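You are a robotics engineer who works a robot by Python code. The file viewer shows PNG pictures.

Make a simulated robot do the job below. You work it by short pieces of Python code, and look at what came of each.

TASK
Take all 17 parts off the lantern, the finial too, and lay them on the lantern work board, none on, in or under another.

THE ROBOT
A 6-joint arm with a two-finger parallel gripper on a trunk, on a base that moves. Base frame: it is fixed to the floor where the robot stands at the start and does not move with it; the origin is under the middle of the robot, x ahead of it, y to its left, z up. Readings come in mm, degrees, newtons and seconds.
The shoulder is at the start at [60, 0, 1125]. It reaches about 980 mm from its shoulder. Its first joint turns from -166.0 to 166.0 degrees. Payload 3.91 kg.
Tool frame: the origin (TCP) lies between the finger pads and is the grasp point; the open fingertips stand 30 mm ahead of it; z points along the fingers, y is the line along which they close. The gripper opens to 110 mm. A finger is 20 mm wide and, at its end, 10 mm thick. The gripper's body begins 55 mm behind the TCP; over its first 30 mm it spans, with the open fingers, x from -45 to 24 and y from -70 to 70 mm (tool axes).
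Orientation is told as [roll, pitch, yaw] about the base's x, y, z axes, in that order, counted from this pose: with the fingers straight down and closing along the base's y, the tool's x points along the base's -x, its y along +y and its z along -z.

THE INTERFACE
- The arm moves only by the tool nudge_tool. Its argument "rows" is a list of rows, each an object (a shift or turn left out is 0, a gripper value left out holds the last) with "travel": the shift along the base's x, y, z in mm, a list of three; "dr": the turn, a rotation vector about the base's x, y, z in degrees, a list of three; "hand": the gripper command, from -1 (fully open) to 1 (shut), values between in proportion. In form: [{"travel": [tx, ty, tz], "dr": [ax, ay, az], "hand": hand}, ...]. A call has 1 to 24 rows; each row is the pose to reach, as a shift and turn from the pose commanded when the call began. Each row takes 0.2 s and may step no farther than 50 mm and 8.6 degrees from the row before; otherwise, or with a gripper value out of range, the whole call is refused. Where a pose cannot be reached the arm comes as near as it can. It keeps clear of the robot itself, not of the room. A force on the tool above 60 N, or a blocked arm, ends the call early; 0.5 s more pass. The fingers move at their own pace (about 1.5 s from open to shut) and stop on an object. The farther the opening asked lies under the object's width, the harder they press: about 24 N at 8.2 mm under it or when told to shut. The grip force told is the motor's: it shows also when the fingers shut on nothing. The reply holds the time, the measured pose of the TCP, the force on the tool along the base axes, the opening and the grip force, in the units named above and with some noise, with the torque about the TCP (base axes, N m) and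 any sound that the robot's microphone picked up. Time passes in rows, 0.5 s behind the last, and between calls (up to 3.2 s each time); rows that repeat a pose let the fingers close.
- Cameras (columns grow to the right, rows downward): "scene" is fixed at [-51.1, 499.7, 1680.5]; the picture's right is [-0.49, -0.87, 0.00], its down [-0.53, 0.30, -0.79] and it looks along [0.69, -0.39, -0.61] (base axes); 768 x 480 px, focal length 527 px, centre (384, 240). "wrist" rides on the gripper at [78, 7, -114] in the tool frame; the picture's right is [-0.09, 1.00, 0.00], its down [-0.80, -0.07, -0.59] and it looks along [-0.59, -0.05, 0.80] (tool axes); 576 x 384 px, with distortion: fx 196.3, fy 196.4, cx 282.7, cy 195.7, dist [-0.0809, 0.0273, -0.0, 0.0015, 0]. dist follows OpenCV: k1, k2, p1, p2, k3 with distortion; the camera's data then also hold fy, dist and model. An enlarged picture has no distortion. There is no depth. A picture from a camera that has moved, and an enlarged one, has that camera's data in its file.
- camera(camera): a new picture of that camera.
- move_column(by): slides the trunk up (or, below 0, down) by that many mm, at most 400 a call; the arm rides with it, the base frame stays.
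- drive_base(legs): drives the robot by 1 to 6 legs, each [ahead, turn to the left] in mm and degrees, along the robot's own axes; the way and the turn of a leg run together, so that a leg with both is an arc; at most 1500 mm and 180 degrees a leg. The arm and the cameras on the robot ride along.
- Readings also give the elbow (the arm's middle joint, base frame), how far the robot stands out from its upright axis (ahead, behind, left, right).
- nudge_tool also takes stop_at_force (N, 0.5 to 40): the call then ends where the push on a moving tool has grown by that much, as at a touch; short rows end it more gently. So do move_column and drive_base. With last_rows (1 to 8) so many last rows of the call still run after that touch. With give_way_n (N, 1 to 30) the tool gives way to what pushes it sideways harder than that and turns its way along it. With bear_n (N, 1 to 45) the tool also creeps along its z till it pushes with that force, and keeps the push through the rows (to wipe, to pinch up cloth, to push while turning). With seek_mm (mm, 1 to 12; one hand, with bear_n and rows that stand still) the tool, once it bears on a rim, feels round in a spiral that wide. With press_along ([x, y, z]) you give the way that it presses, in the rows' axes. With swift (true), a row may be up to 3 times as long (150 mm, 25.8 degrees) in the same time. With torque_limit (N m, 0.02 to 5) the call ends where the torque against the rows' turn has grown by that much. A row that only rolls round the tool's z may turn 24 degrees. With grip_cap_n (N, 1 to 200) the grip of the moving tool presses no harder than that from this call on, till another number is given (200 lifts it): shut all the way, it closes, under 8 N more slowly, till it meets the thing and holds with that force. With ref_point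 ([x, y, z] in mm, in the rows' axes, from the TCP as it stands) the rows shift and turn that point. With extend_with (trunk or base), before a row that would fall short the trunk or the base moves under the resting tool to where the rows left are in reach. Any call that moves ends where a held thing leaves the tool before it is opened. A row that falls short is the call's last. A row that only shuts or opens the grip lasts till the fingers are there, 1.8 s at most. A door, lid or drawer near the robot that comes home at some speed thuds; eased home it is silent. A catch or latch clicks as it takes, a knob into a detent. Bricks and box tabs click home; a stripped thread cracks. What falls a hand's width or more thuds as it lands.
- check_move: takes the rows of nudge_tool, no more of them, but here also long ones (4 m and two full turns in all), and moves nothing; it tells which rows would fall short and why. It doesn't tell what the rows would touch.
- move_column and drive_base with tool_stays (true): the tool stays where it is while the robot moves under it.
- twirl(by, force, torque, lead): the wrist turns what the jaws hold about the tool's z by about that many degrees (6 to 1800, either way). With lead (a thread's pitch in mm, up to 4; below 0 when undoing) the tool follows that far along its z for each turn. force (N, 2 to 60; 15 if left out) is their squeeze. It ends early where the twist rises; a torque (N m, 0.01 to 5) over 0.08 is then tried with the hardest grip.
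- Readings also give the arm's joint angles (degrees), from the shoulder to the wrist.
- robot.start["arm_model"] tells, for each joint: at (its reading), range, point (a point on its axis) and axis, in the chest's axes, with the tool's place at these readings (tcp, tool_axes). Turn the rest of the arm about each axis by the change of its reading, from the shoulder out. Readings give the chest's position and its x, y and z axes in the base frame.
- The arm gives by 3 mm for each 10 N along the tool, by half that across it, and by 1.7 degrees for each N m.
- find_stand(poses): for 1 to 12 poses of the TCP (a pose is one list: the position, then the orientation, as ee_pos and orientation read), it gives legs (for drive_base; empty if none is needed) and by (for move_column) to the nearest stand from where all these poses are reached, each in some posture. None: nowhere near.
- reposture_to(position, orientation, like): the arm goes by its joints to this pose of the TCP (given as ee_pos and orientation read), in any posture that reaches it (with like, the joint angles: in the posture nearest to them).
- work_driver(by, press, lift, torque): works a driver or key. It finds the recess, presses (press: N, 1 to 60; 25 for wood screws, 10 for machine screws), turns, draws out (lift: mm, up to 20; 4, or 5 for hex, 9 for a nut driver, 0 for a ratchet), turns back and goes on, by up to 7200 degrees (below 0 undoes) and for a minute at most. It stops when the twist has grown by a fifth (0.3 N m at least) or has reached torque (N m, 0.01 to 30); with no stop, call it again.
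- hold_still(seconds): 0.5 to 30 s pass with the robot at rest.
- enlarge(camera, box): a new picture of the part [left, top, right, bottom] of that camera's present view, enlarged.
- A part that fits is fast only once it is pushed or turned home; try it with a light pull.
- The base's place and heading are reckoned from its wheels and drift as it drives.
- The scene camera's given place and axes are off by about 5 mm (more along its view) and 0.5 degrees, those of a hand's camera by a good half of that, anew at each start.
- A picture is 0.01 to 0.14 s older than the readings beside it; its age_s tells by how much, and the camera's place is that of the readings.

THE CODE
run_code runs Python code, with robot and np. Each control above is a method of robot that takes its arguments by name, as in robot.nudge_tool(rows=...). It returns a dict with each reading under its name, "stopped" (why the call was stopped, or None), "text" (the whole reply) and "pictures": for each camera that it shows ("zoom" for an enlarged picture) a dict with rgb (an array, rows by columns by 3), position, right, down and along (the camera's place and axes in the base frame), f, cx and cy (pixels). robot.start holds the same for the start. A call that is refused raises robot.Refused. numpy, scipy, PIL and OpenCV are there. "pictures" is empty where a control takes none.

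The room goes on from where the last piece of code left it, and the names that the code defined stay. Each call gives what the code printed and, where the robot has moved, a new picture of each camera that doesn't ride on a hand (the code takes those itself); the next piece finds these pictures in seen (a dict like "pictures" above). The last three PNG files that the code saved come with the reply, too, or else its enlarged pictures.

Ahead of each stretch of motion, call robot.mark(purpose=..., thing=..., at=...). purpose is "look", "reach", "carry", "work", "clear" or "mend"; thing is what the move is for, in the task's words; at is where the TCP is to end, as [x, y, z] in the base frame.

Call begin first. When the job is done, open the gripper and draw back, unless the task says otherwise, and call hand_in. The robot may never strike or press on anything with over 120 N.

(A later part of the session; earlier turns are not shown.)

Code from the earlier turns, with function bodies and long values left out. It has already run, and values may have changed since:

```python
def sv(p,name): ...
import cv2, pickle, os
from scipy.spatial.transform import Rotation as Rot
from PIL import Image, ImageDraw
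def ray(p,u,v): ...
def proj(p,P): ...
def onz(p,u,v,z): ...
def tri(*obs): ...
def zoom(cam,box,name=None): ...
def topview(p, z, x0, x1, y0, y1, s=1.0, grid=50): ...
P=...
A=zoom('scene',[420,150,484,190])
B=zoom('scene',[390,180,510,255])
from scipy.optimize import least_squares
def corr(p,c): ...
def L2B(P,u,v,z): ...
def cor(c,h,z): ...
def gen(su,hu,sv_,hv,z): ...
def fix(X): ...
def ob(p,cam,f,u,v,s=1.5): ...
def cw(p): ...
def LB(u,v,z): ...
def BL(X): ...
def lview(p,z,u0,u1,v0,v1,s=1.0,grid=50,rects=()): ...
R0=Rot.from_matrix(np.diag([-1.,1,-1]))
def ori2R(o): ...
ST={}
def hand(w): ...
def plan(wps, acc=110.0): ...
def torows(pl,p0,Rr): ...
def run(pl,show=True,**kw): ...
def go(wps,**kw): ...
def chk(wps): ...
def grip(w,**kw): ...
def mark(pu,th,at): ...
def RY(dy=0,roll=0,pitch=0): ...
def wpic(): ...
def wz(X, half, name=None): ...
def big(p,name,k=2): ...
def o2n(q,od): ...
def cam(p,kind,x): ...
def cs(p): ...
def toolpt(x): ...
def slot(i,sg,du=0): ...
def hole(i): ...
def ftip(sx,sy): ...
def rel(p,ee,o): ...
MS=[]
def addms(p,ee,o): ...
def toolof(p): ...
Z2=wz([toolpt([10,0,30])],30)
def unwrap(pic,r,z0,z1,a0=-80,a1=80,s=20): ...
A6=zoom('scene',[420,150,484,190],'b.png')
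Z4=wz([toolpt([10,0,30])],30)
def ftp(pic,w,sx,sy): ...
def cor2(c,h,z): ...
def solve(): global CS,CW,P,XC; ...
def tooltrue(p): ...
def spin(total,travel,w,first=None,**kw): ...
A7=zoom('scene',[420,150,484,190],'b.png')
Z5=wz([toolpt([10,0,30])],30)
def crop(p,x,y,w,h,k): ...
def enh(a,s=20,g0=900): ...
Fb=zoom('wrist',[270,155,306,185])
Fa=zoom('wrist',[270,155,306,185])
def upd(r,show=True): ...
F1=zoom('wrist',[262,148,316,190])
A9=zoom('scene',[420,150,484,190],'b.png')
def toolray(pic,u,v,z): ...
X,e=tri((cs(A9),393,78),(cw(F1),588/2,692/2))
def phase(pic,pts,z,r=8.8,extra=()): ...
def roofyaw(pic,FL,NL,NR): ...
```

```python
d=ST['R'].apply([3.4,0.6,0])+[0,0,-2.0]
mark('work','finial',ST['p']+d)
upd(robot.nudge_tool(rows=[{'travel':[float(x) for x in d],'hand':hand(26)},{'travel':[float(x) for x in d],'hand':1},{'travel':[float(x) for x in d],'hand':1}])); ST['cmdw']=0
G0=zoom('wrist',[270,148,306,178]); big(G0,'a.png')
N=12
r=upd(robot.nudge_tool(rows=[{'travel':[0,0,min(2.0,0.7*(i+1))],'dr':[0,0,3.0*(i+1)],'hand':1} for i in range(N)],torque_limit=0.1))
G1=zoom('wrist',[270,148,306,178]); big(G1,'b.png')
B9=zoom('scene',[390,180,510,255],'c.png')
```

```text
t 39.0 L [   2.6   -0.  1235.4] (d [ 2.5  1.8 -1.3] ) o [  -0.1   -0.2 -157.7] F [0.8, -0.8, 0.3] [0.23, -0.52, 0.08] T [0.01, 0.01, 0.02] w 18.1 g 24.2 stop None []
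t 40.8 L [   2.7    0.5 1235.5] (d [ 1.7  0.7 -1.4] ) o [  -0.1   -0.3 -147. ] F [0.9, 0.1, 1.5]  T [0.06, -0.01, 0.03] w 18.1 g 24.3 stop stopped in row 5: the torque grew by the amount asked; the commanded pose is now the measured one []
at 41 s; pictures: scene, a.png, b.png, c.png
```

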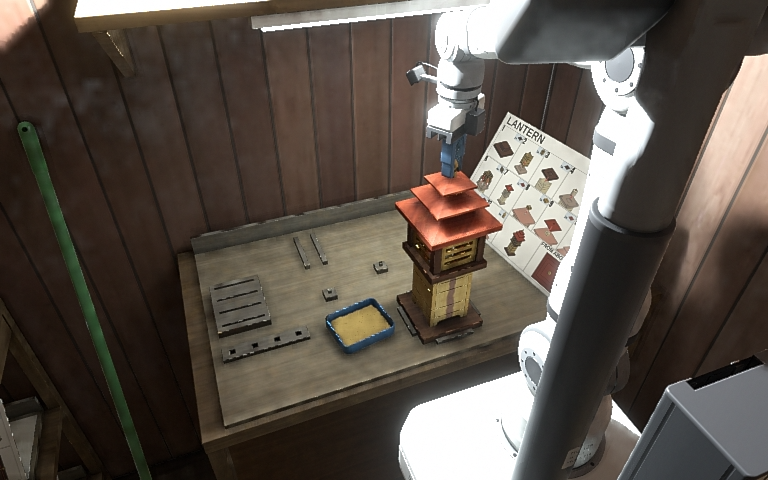

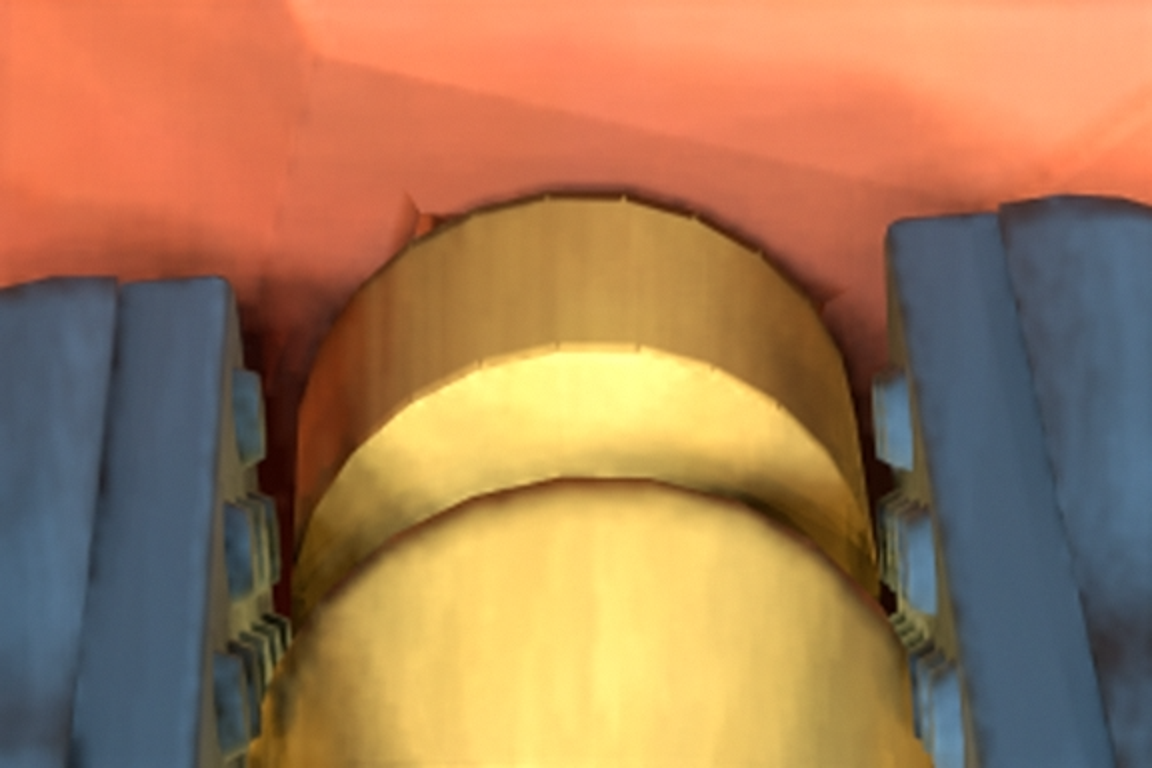

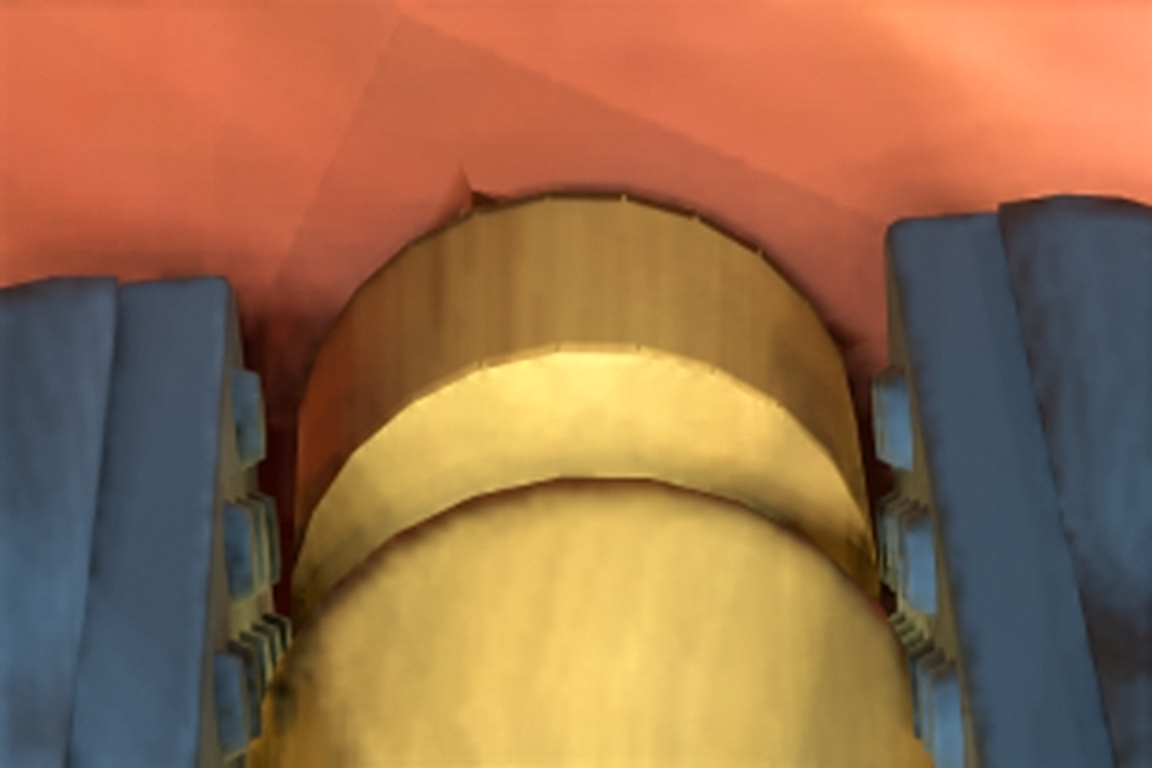

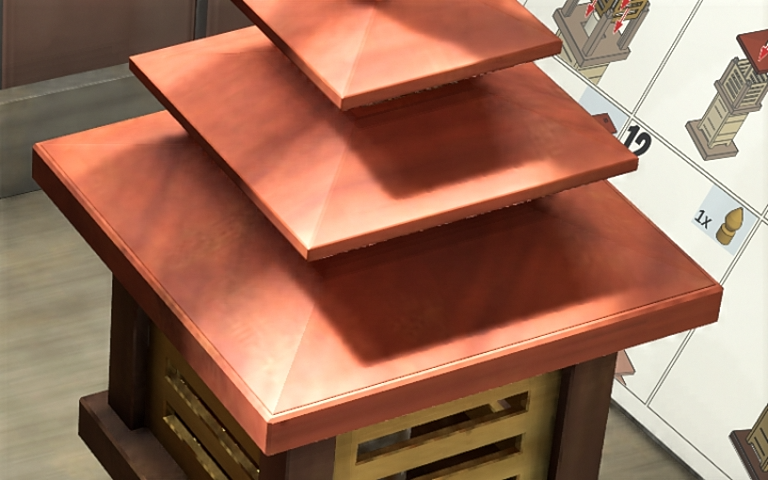

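```python
mark('work','finial',ST['p']+[0,0,2.5])
N=23
r=upd(robot.nudge_tool(rows=[{'travel':[0,0,min(2.5,0.9*(i+1))],'dr':[0,0,min(6.0*(i+1),132)],'hand':1} for i in range(N+1)]))
G2=zoom('wrist',[270,148,306,178]); big(G2,'b.png')
A10=zoom('scene',[420,150,484,190],'a.png');B10=zoom('scene',[390,180,510,255],'c.png')
```

```text
t 45.7 L [   1.7    2.2 1239.4] (d [ 2.5 -0.6 -1.1] ) o [ -0.1  -0.3 -15.3] F [-0.2, -0.1, -3.6] [0.57, -0.64, -4.28] T [-0.02, 0.03, 0.0] w 18.2 g 24.0 stop None []
at 46 s; pictures: scene, b.png, a.png, c.png
```

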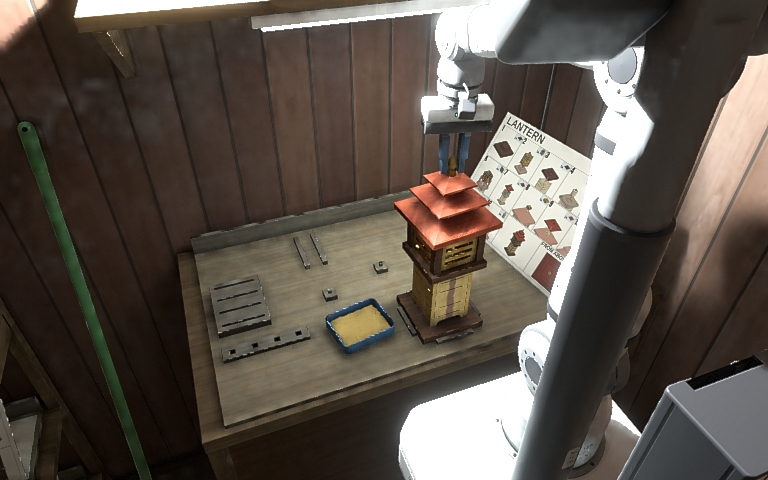

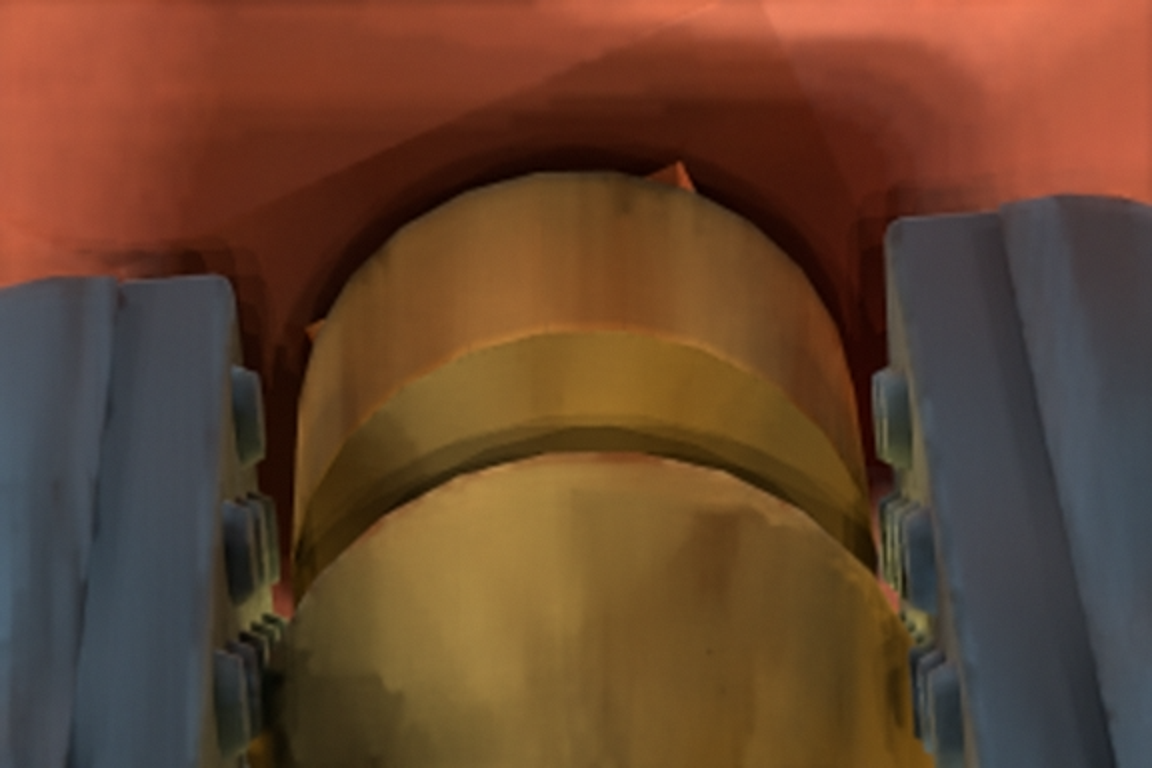

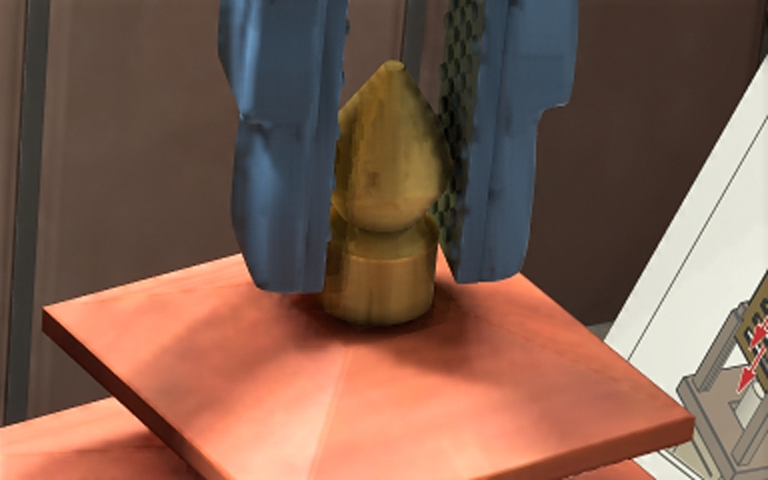

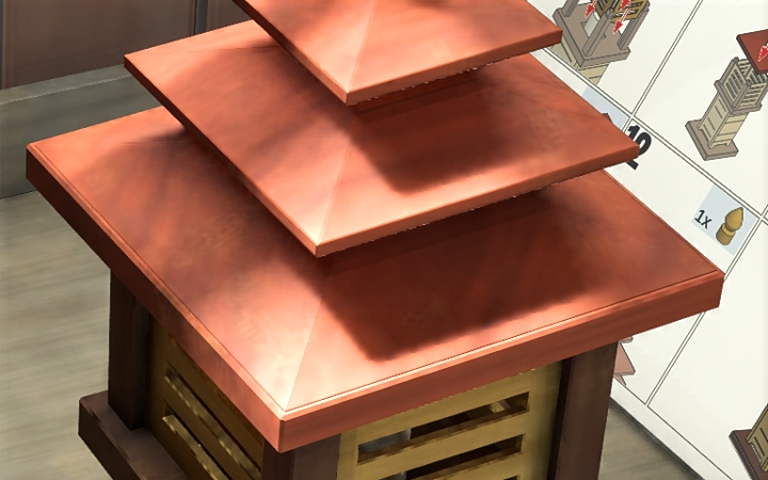

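```python
roofyaw(B,(27,147),(281,421),(723,273)); print(BL(onz(cs(A),393,66,P['tip'])))
mark('work','finial',ST['p'])
r=upd(robot.nudge_tool(rows=[{'dr':[0,0,a],'hand':1} for a in (3,8,14,20,26,32,38,44,50,52.5)],torque_limit=0.15))
G3=zoom('wrist',[270,148,306,178]); big(G3,'b.png')
B11=zoom('scene',[390,180,510,255],'c.png')
```

```text
yaw 5.7 5.2 c [   2.5    0.1 1119.9]
[   2.6   -0.4 1239.3]
t 46.7 L [   1.6    1.3 1238. ] (d [ 1.8 -2.9 -0.3] ) o [ -0.2  -0.3 -11. ] F [-0.6, 0.3, -4.0]  T [0.02, -0.01, 0.02] w 18.2 g 24.2 stop stopped in row 3: the torque grew by the amount asked; the commanded pose is now the measured one []
at 47 s; pictures: scene, b.png, c.png
```

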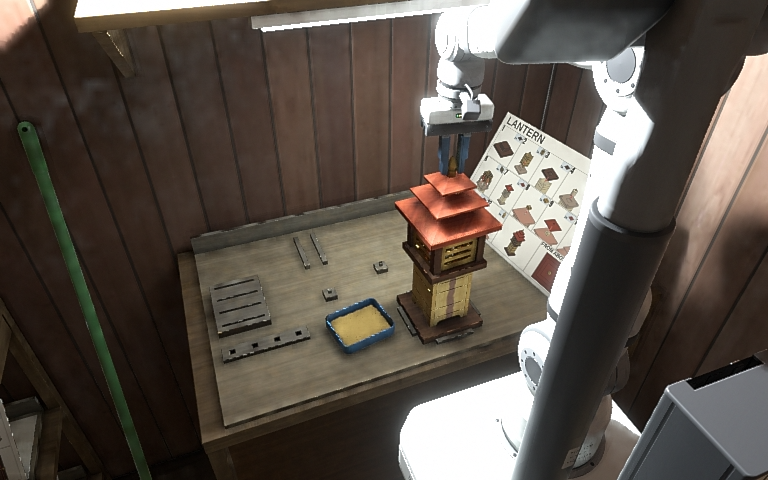

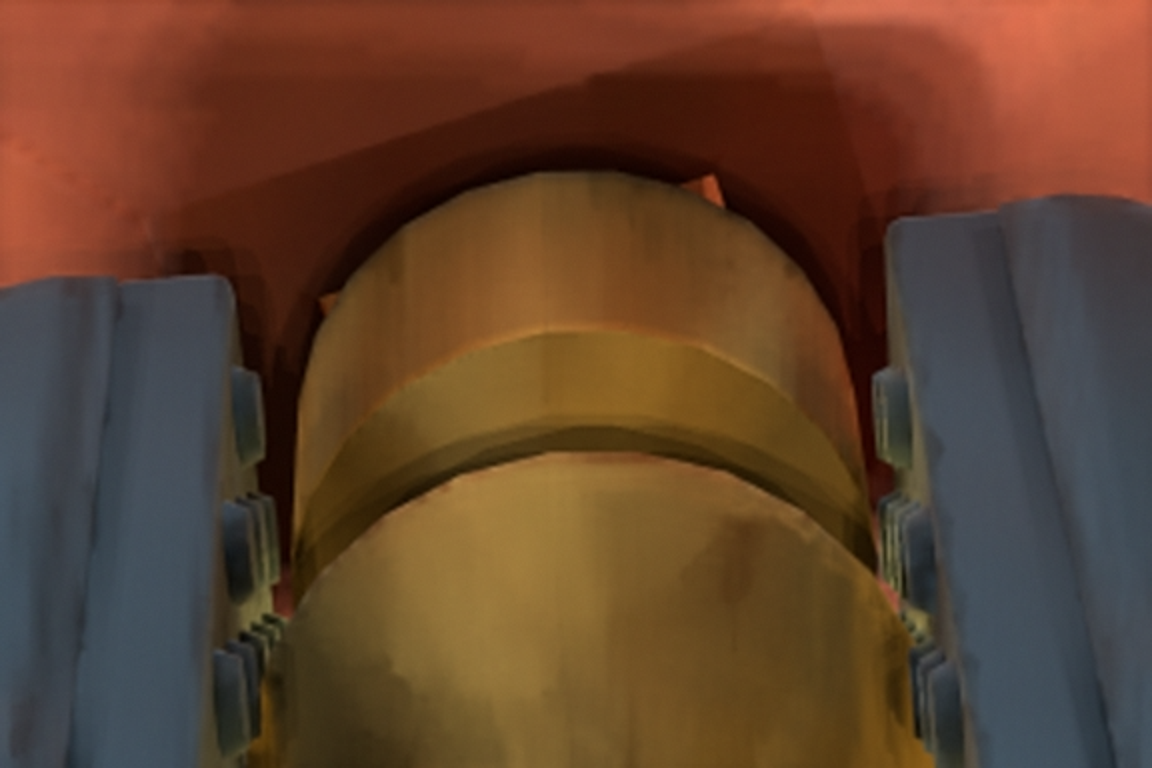

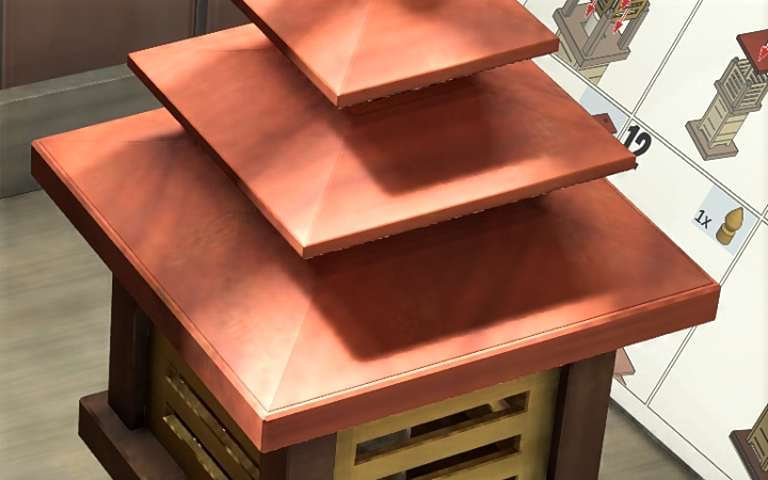

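```python
mark('work','finial',ST['p'])
r=upd(robot.nudge_tool(rows=[{'dr':[0,0,-a],'hand':1} for a in (3,8,14,20,26,32,38,44,50,52.5)],torque_limit=0.15)); print(r['text'])
G4=zoom('wrist',[270,148,306,178]); big(G4,'b.png')
B12=zoom('scene',[390,180,510,255],'c.png')
```

```text
t 48.8 L [   3.1    2.1 1237.1] (d [ 1.2 -0.5 -0.3] ) o [ -0.4  -0.2 -34.9] F [0.2, 0.1, -3.4]  T [0.01, -0.04, -0.01] w 18.2 g 24.1 stop stopped in row 6: the torque grew by the amount asked; the commanded pose is now the measured one []
time: 48.8
ee_pos: [591.2, 0.6, 1236.9]
orientation: [-0.4, -0.2, -42.6]
wrist_force: [0.2, 0.1, -3.4]
ft_torque: [0.01, -0.04, -0.01]
grip_width: 18.2
gripper_force: 24.1
joint angles: [-0.6, -3.8, 0.0, 112.7, -0.4, 71.1, 34.7]
elbow: [231.7, 51.2, 1524.2]
joints allow a turn about the tool's z of: [130.0, -200.0]
trunk travel left (down, up): [-550.0, 60.0]
robot x, y, heading: [160.8, 61.6, -8.7]
stands out: [485.0, 260.0, 263.0, 263.0]
chest position: [163.5, 62.6, 1123.9]
chest axes: [[0.9886, -0.1504, -0.0002], [0.1504, 0.9886, 0.0], [0.0002, 0.0, 1.0]]
stopped in row 6: the torque grew by the amount asked; the commanded pose is now the measured one
at 49 s; pictures: scene, b.png, c.png
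```

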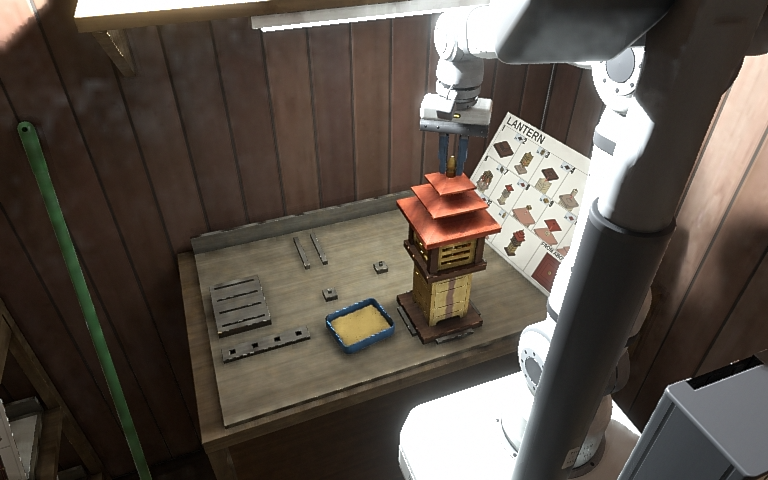

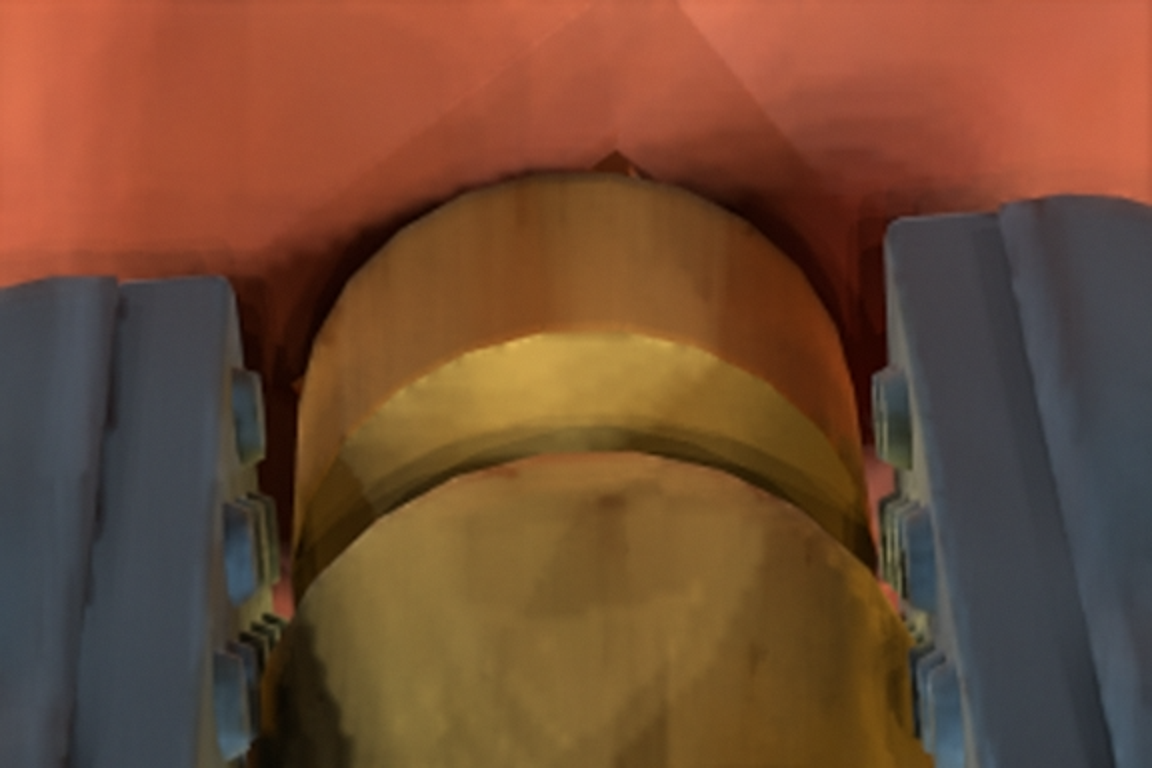

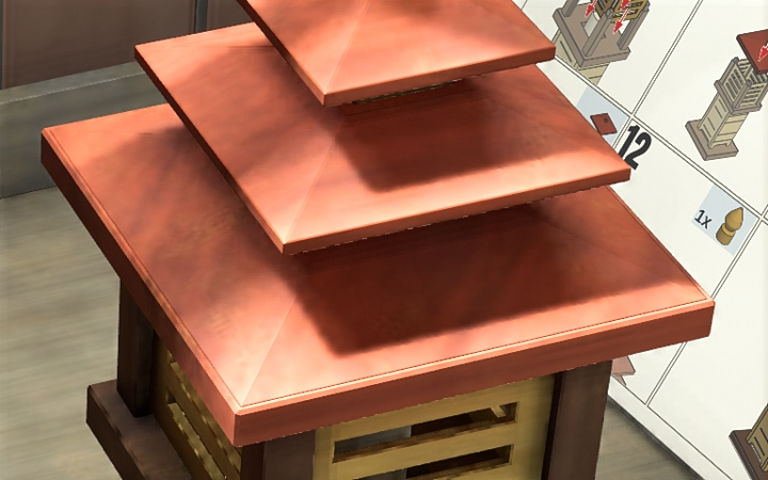

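```python
def unw(pic,c,prof,a0=-55,a1=55,n=60):
    q,R=tooltrue(pic);cc=cw(pic)
    an=np.radians(np.arange(a0,a1,0.2));t=np.linspace(0,1,n)
    r=np.interp(t,[0,1],[prof[0][0],prof[1][0]]);z=np.interp(t,[0,1],[prof[0][1],prof[1][1]])
    X=np.stack([(r[:,None]*np.cos(an)+c[0]).ravel(),(r[:,None]*np.sin(an)+c[1]).ravel(),np.repeat(z+c[2],len(an))],1)
    uv=proj(cc,q+R.apply(X)).reshape(n,len(an),2).astype(np.float32)
    g=np.log(cv2.remap(pic['rgb'].astype(np.float32).mean(2),uv[...,0],uv[...,1],cv2.INTER_CUBIC)+3)
    return cv2.GaussianBlur(g,(0,0),sigmaX=1.5,sigmaY=6)-cv2.GaussianBlur(g,(0,0),sigmaX=12,sigmaY=6)
def cen(pic,u,v):
    x=toolray(pic,u/2,v/2,37);return [x[0]-8.8,x[1],37]
L=[('Fb',Fb,578,117),('Fa',Fa,578,117),('G0',G0,585,193),('G1',G1,585,193),('G2',G2,583,171),('G3',G3,583,171),('G4',G4,583,171)]
rowsim=[];prof={}
for n,pic,u,v in L:
    c=cen(pic,u,v);a=unw(pic,c,[(8.8,-1.5),(8.8,-10)]);b=unw(pic,c,[(9.7,-25),(8.0,-29)])
    prof[n]=(a.mean(0),b.mean(0));rowsim.append(np.hstack([a,b]));rowsim.append(np.full((6,a.shape[1]*2),1.))
im=np.clip(128+np.vstack(rowsim)*5000,0,255).astype(np.uint8);Image.fromarray(cv2.resize(im,None,fx=1.2,fy=2)).save('a.png')
def xc(a,b):
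    out=[]
    for s in range(-200,201):
        x,y=(a[max(0,-s):len(a)-max(0,s)],b[max(0,s):len(b)-max(0,-s)]);out.append(np.corrcoef(x,y)[0,1])
    out=np.array(out);i=out.argmax();return (round((i-200)*0.2,1),round(out[i],2),round(out[195:206].max(),2))
for a,b in [('Fb','Fa'),('Fa','G0'),('G0','G1'),('G1','G2'),('G2','G3'),('G3','G4')]: print(a,b,xc(prof[a][0],prof[b][0]),xc(prof[a][1],prof[b][1]))
Zc=wz([LB(245,-225,890)],7); 
p=wpic(); big(p,'b.png')
```

```text
code41:7: RuntimeWarning: invalid value encountered in log
  g=np.log(cv2.remap(pic['rgb'].astype(np.float32).mean(2),uv[...,0],uv[...,1],cv2.INTER_CUBIC)+3)
code41:16: RuntimeWarning: invalid value encountered in cast
  im=np.clip(128+np.vstack(rowsim)*5000,0,255).astype(np.uint8);Image.fromarray(cv2.resize(im,None,fx=1.2,fy=2)).save('a.png')
Fb Fa (np.float64(8.4), np.float64(0.64), np.float64(0.41)) (np.float64(11.0), np.float64(0.51), np.float64(0.36))
Fa G0 (np.float64(34.6), np.float64(0.57), np.float64(0.22)) (np.float64(-40.0), np.float64(nan), np.float64(nan))
G0 G1 (np.float64(-24.6), np.float64(0.41), np.float64(0.13)) (np.float64(-40.0), np.float64(nan), np.float64(nan))
G1 G2 (np.float64(25.2), np.float64(0.4), np.float64(0.18)) (np.float64(-40.0), np.float64(nan), np.float64(nan))
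G2 G3 (np.float64(-1.6), np.float64(0.32), np.float64(0.29)) (np.float64(-40.0), np.float64(nan), np.float64(nan))
G3 G4 (np.float64(20.8), np.float64(0.36), np.float64(0.02)) (np.float64(-40.0), np.float64(nan), np.float64(nan))
at 49 s; pictures: a.png, b.png
```

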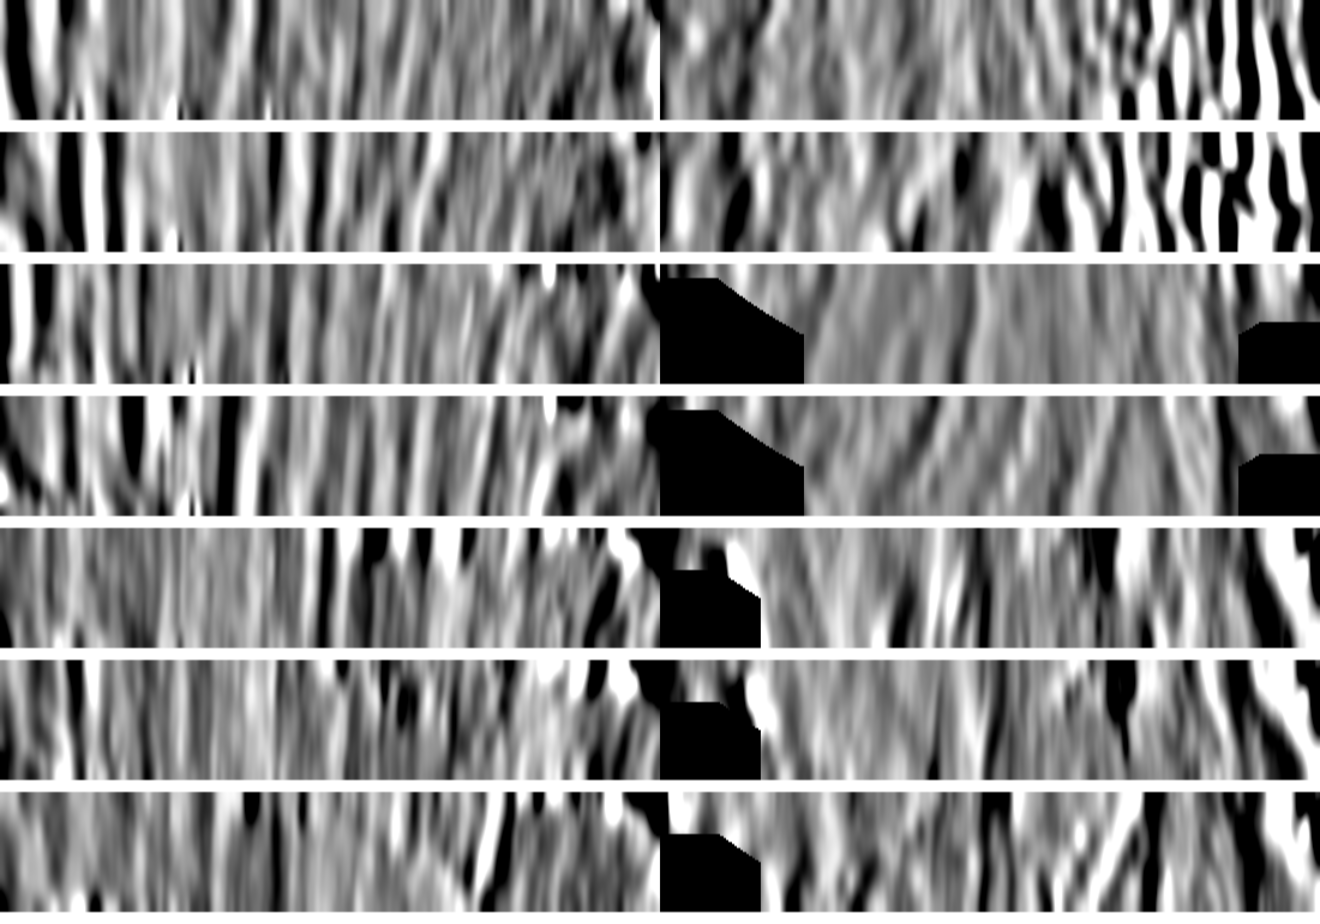

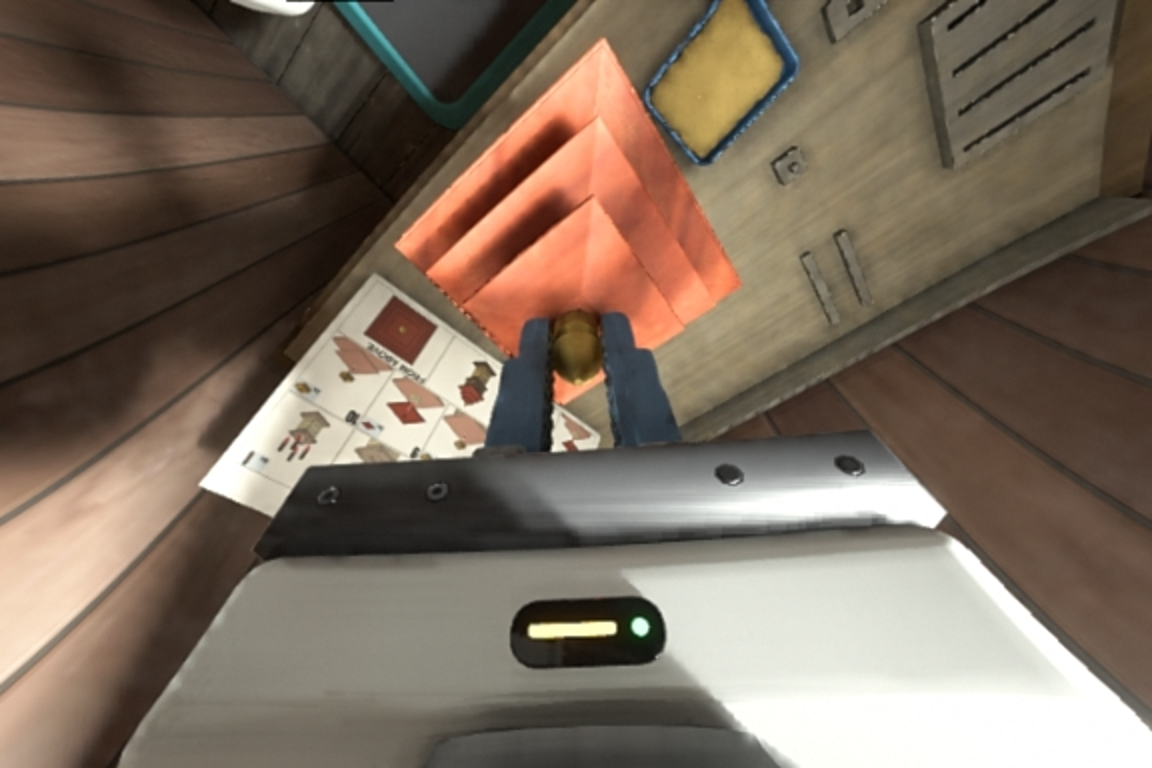

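```python
ims=[]
for box in ([490,172,510,190],[518,198,538,216],[536,212,556,232],[560,228,580,248]):
    ims.append(zoom('scene',box)['rgb'])
Image.fromarray(np.vstack([np.hstack(ims[:2]),np.hstack(ims[2:])])).save('a.png')
big(zoom('wrist',[110,170,210,240]),'b.png')
```

```text
at 49 s; pictures: a.png, b.png
```

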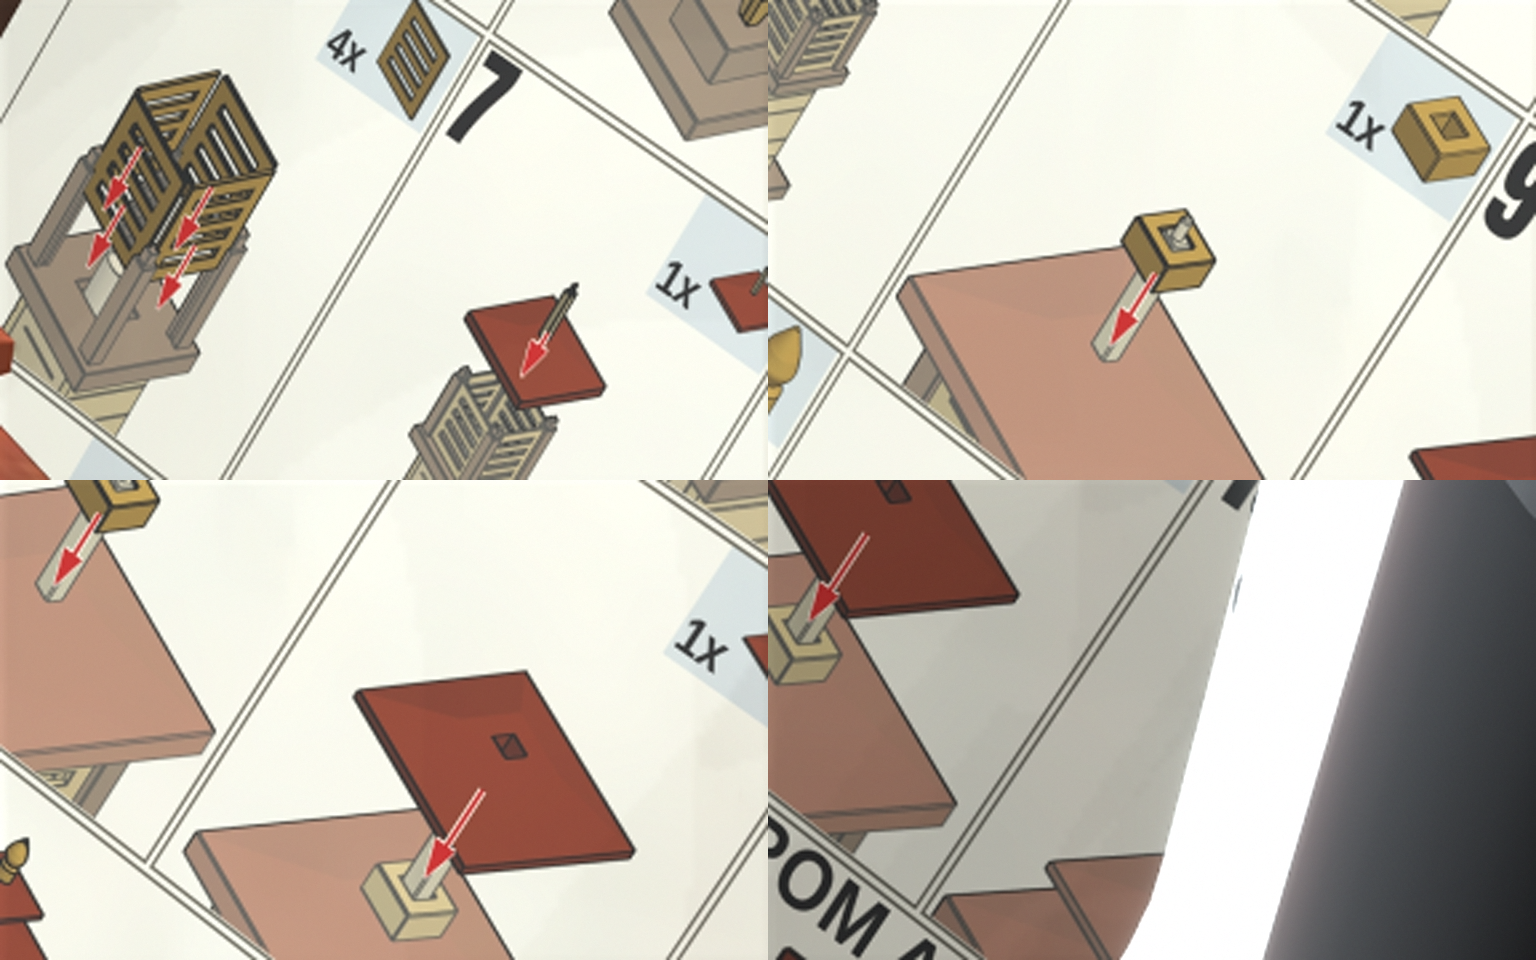

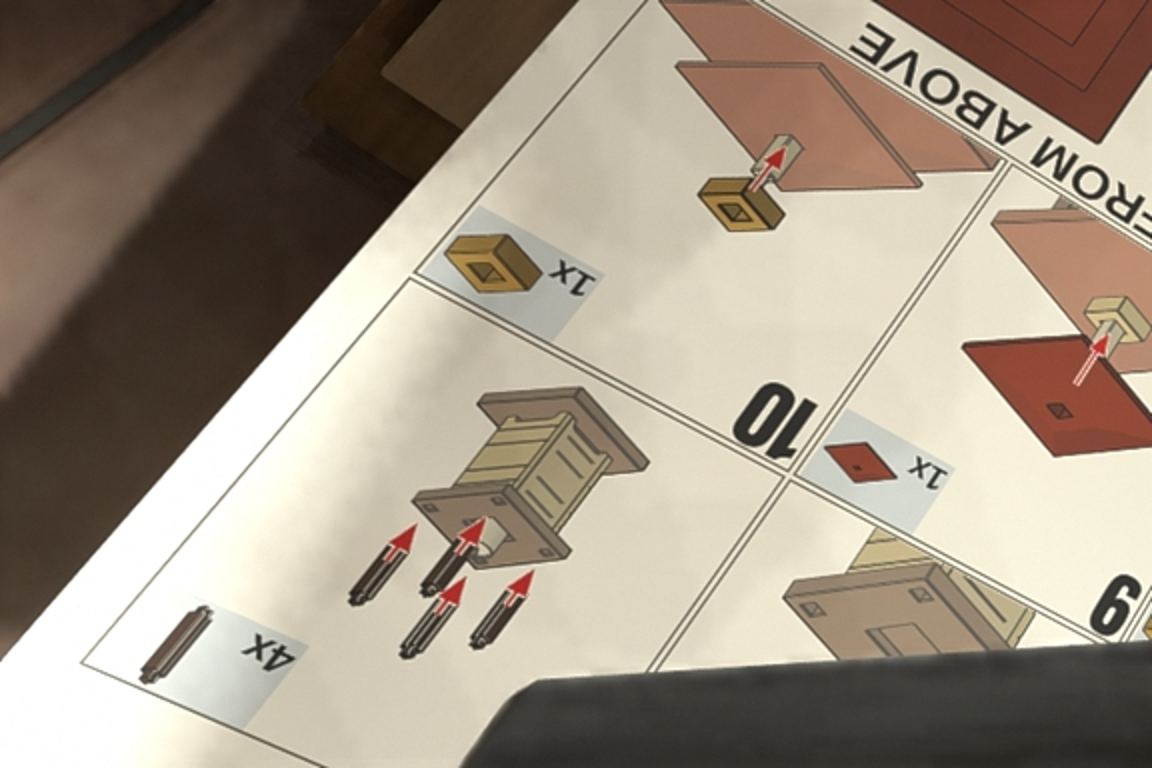

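```python
mark('work','finial',ST['p']+[0,0,-8])
upd(robot.nudge_tool(rows=[{'travel':[0,0,-1],'hand':hand(23)},{'travel':[0,0,-4],'hand':hand(23)},{'travel':[0,0,-6],'hand':hand(23)}])); ST['cmdw']=23
r=upd(robot.nudge_tool(rows=[{'hand':hand(23)}]*8,bear_n=20)); print(r['text'])
G5=zoom('wrist',[270,148,306,178]); big(G5,'b.png')
A11=zoom('scene',[420,150,484,190],'a.png');B13=zoom('scene',[390,180,510,255],'c.png')
```

```text
t 50.1 L [   2.1    0.9 1233.7] (d [1.5 0.2 1.6] ) o [ -0.4  -0.2 -34.9] F [-0.8, -0.2, -0.5]  T [0.0, 0.01, -0.02] w 22.8 g 0.0 stop None []
t 51.9 L [   2.2    2.  1229.3] (d [ 1.5 -0.2  1.4] ) o [ -0.   -0.6 -34.9] F [0.7, -0.5, 19.1] [0.04, -0.14, 16.54] T [0.06, -0.08, 0.0] w 22.8 g 0.2 stop None []
time: 51.9
ee_pos: [590.5, 0.7, 1230.0]
orientation: [0.0, -0.6, -42.6]
wrist_force: [0.7, -0.5, 19.1]
mean force: [0.04, -0.14, 16.54]
ft_torque: [0.06, -0.08, 0.0]
grip_width: 22.8
gripper_force: 0.2
joint angles: [-0.5, -3.7, 0.0, 114.0, -0.4, 69.3, 34.6]
elbow: [232.5, 51.5, 1526.8]
joints allow a turn about the tool's z of: [130.0, -200.0]
trunk travel left (down, up): [-550.0, 60.0]
robot x, y, heading: [160.8, 61.6, -8.7]
stands out: [483.0, 260.0, 263.0, 263.0]
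chest position: [161.8, 62.0, 1124.7]
chest axes: [[0.9886, -0.1504, 0.001], [0.1504, 0.9886, 0.0], [-0.001, 0.0002, 1.0]]
at 52 s; pictures: scene, b.png, a.png, c.png
```

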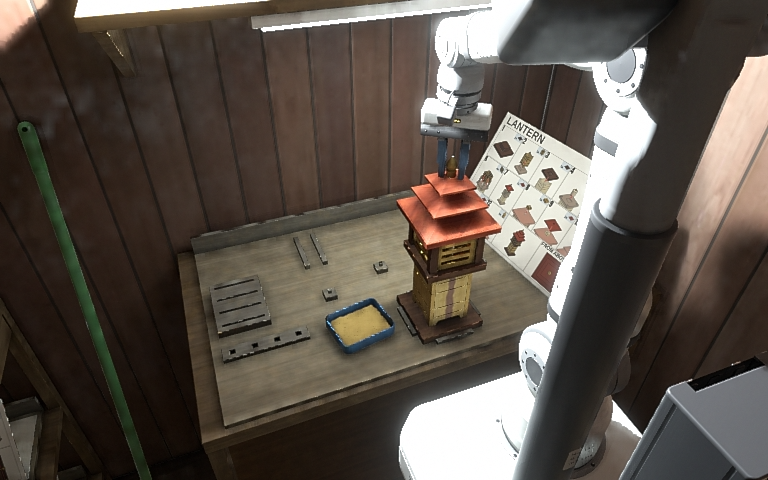

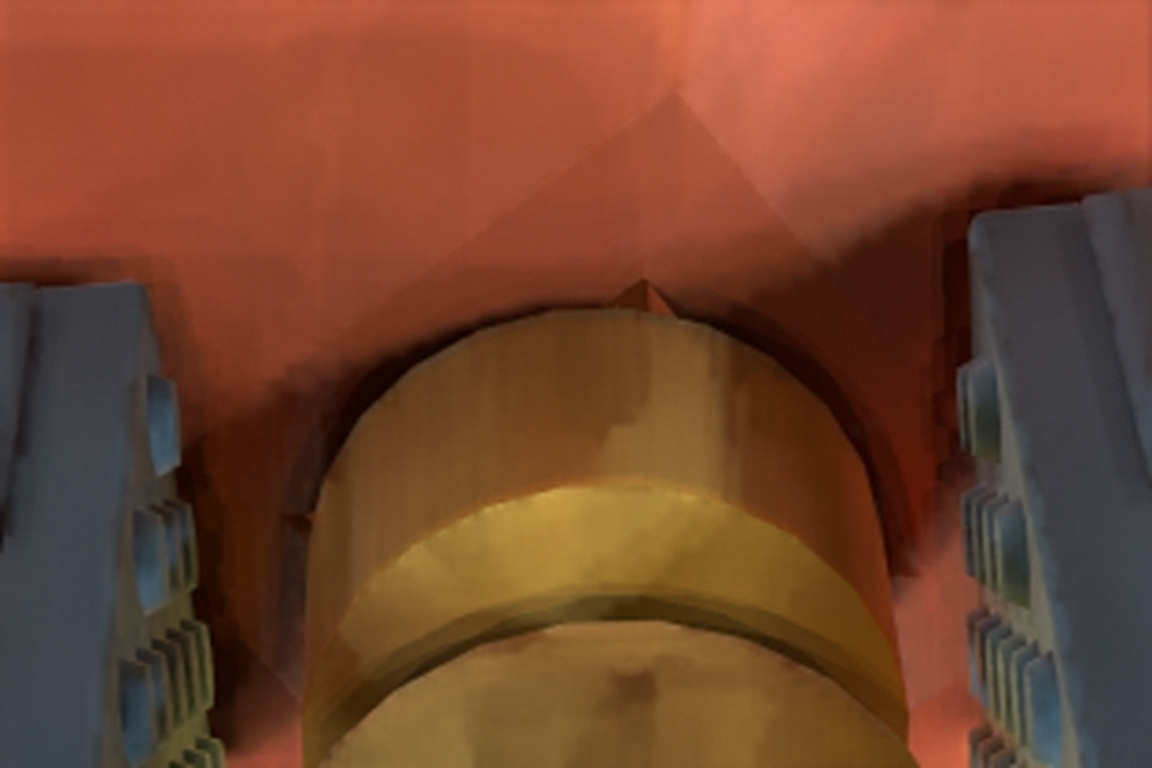

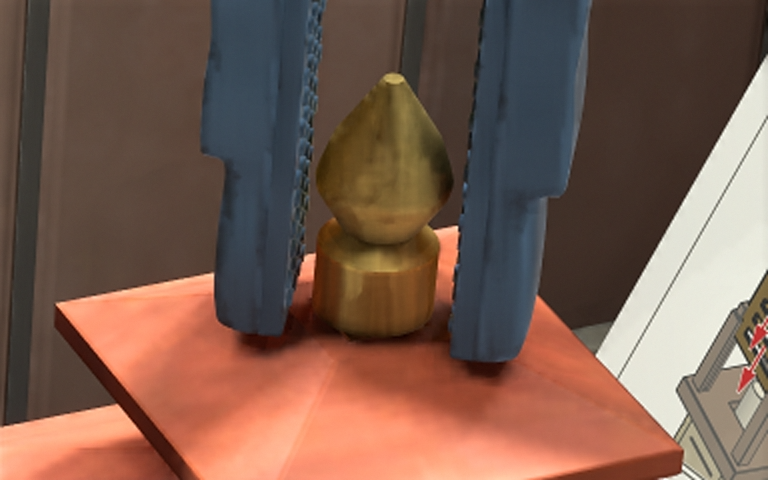

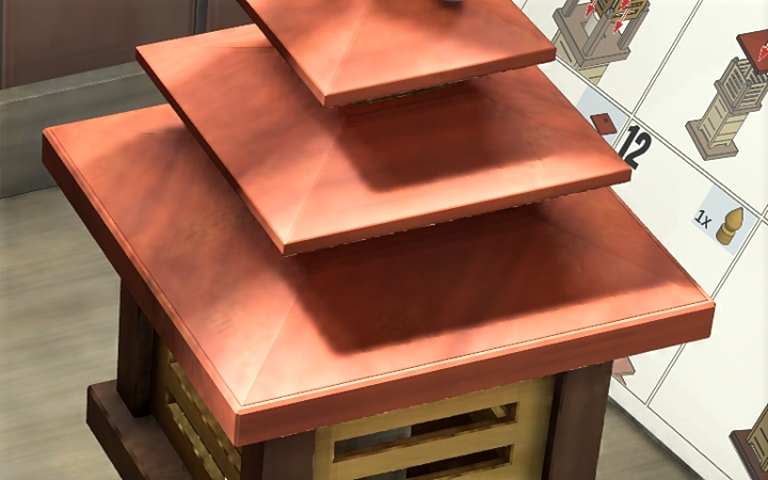

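```python
mark('work','finial',ST['p']+[0,0,2])
grip(0)
G6=zoom('wrist',[270,148,306,178]); big(G6,'a.png')
r=upd(robot.nudge_tool(rows=[{'travel':[0,0,z],'hand':1} for z in (2,4,6,7.5,7.5,7.5)]))
G7=zoom('wrist',[270,148,306,178]); big(G7,'b.png')
A12=zoom('scene',[420,150,484,190],'c.png')
```

```text
t 52.7 L [   1.9    2.  1229.9] (d [ 2.1 -0.   0.4] ) o [ -0.3  -0.6 -34.9] F [0.9, 1.8, 22.1] [0.41, 0.31, 21.54] T [-0.02, 0.01, -0.01] w 18.3 g 23.6 stop None []
t 54.0 L [   2.9    2.4 1229.5] (d [ 0.9 -0.6  1.7] ) o [ -0.3  -0.2 -34.9] F [0.7, -0.4, 4.8] [-0.36, -0.13, 5.1] T [0.02, -0.02, -0.03] w 18.3 g 23.9 stop None ['heard: pop']
at 54 s; pictures: scene, a.png, b.png, c.png
```

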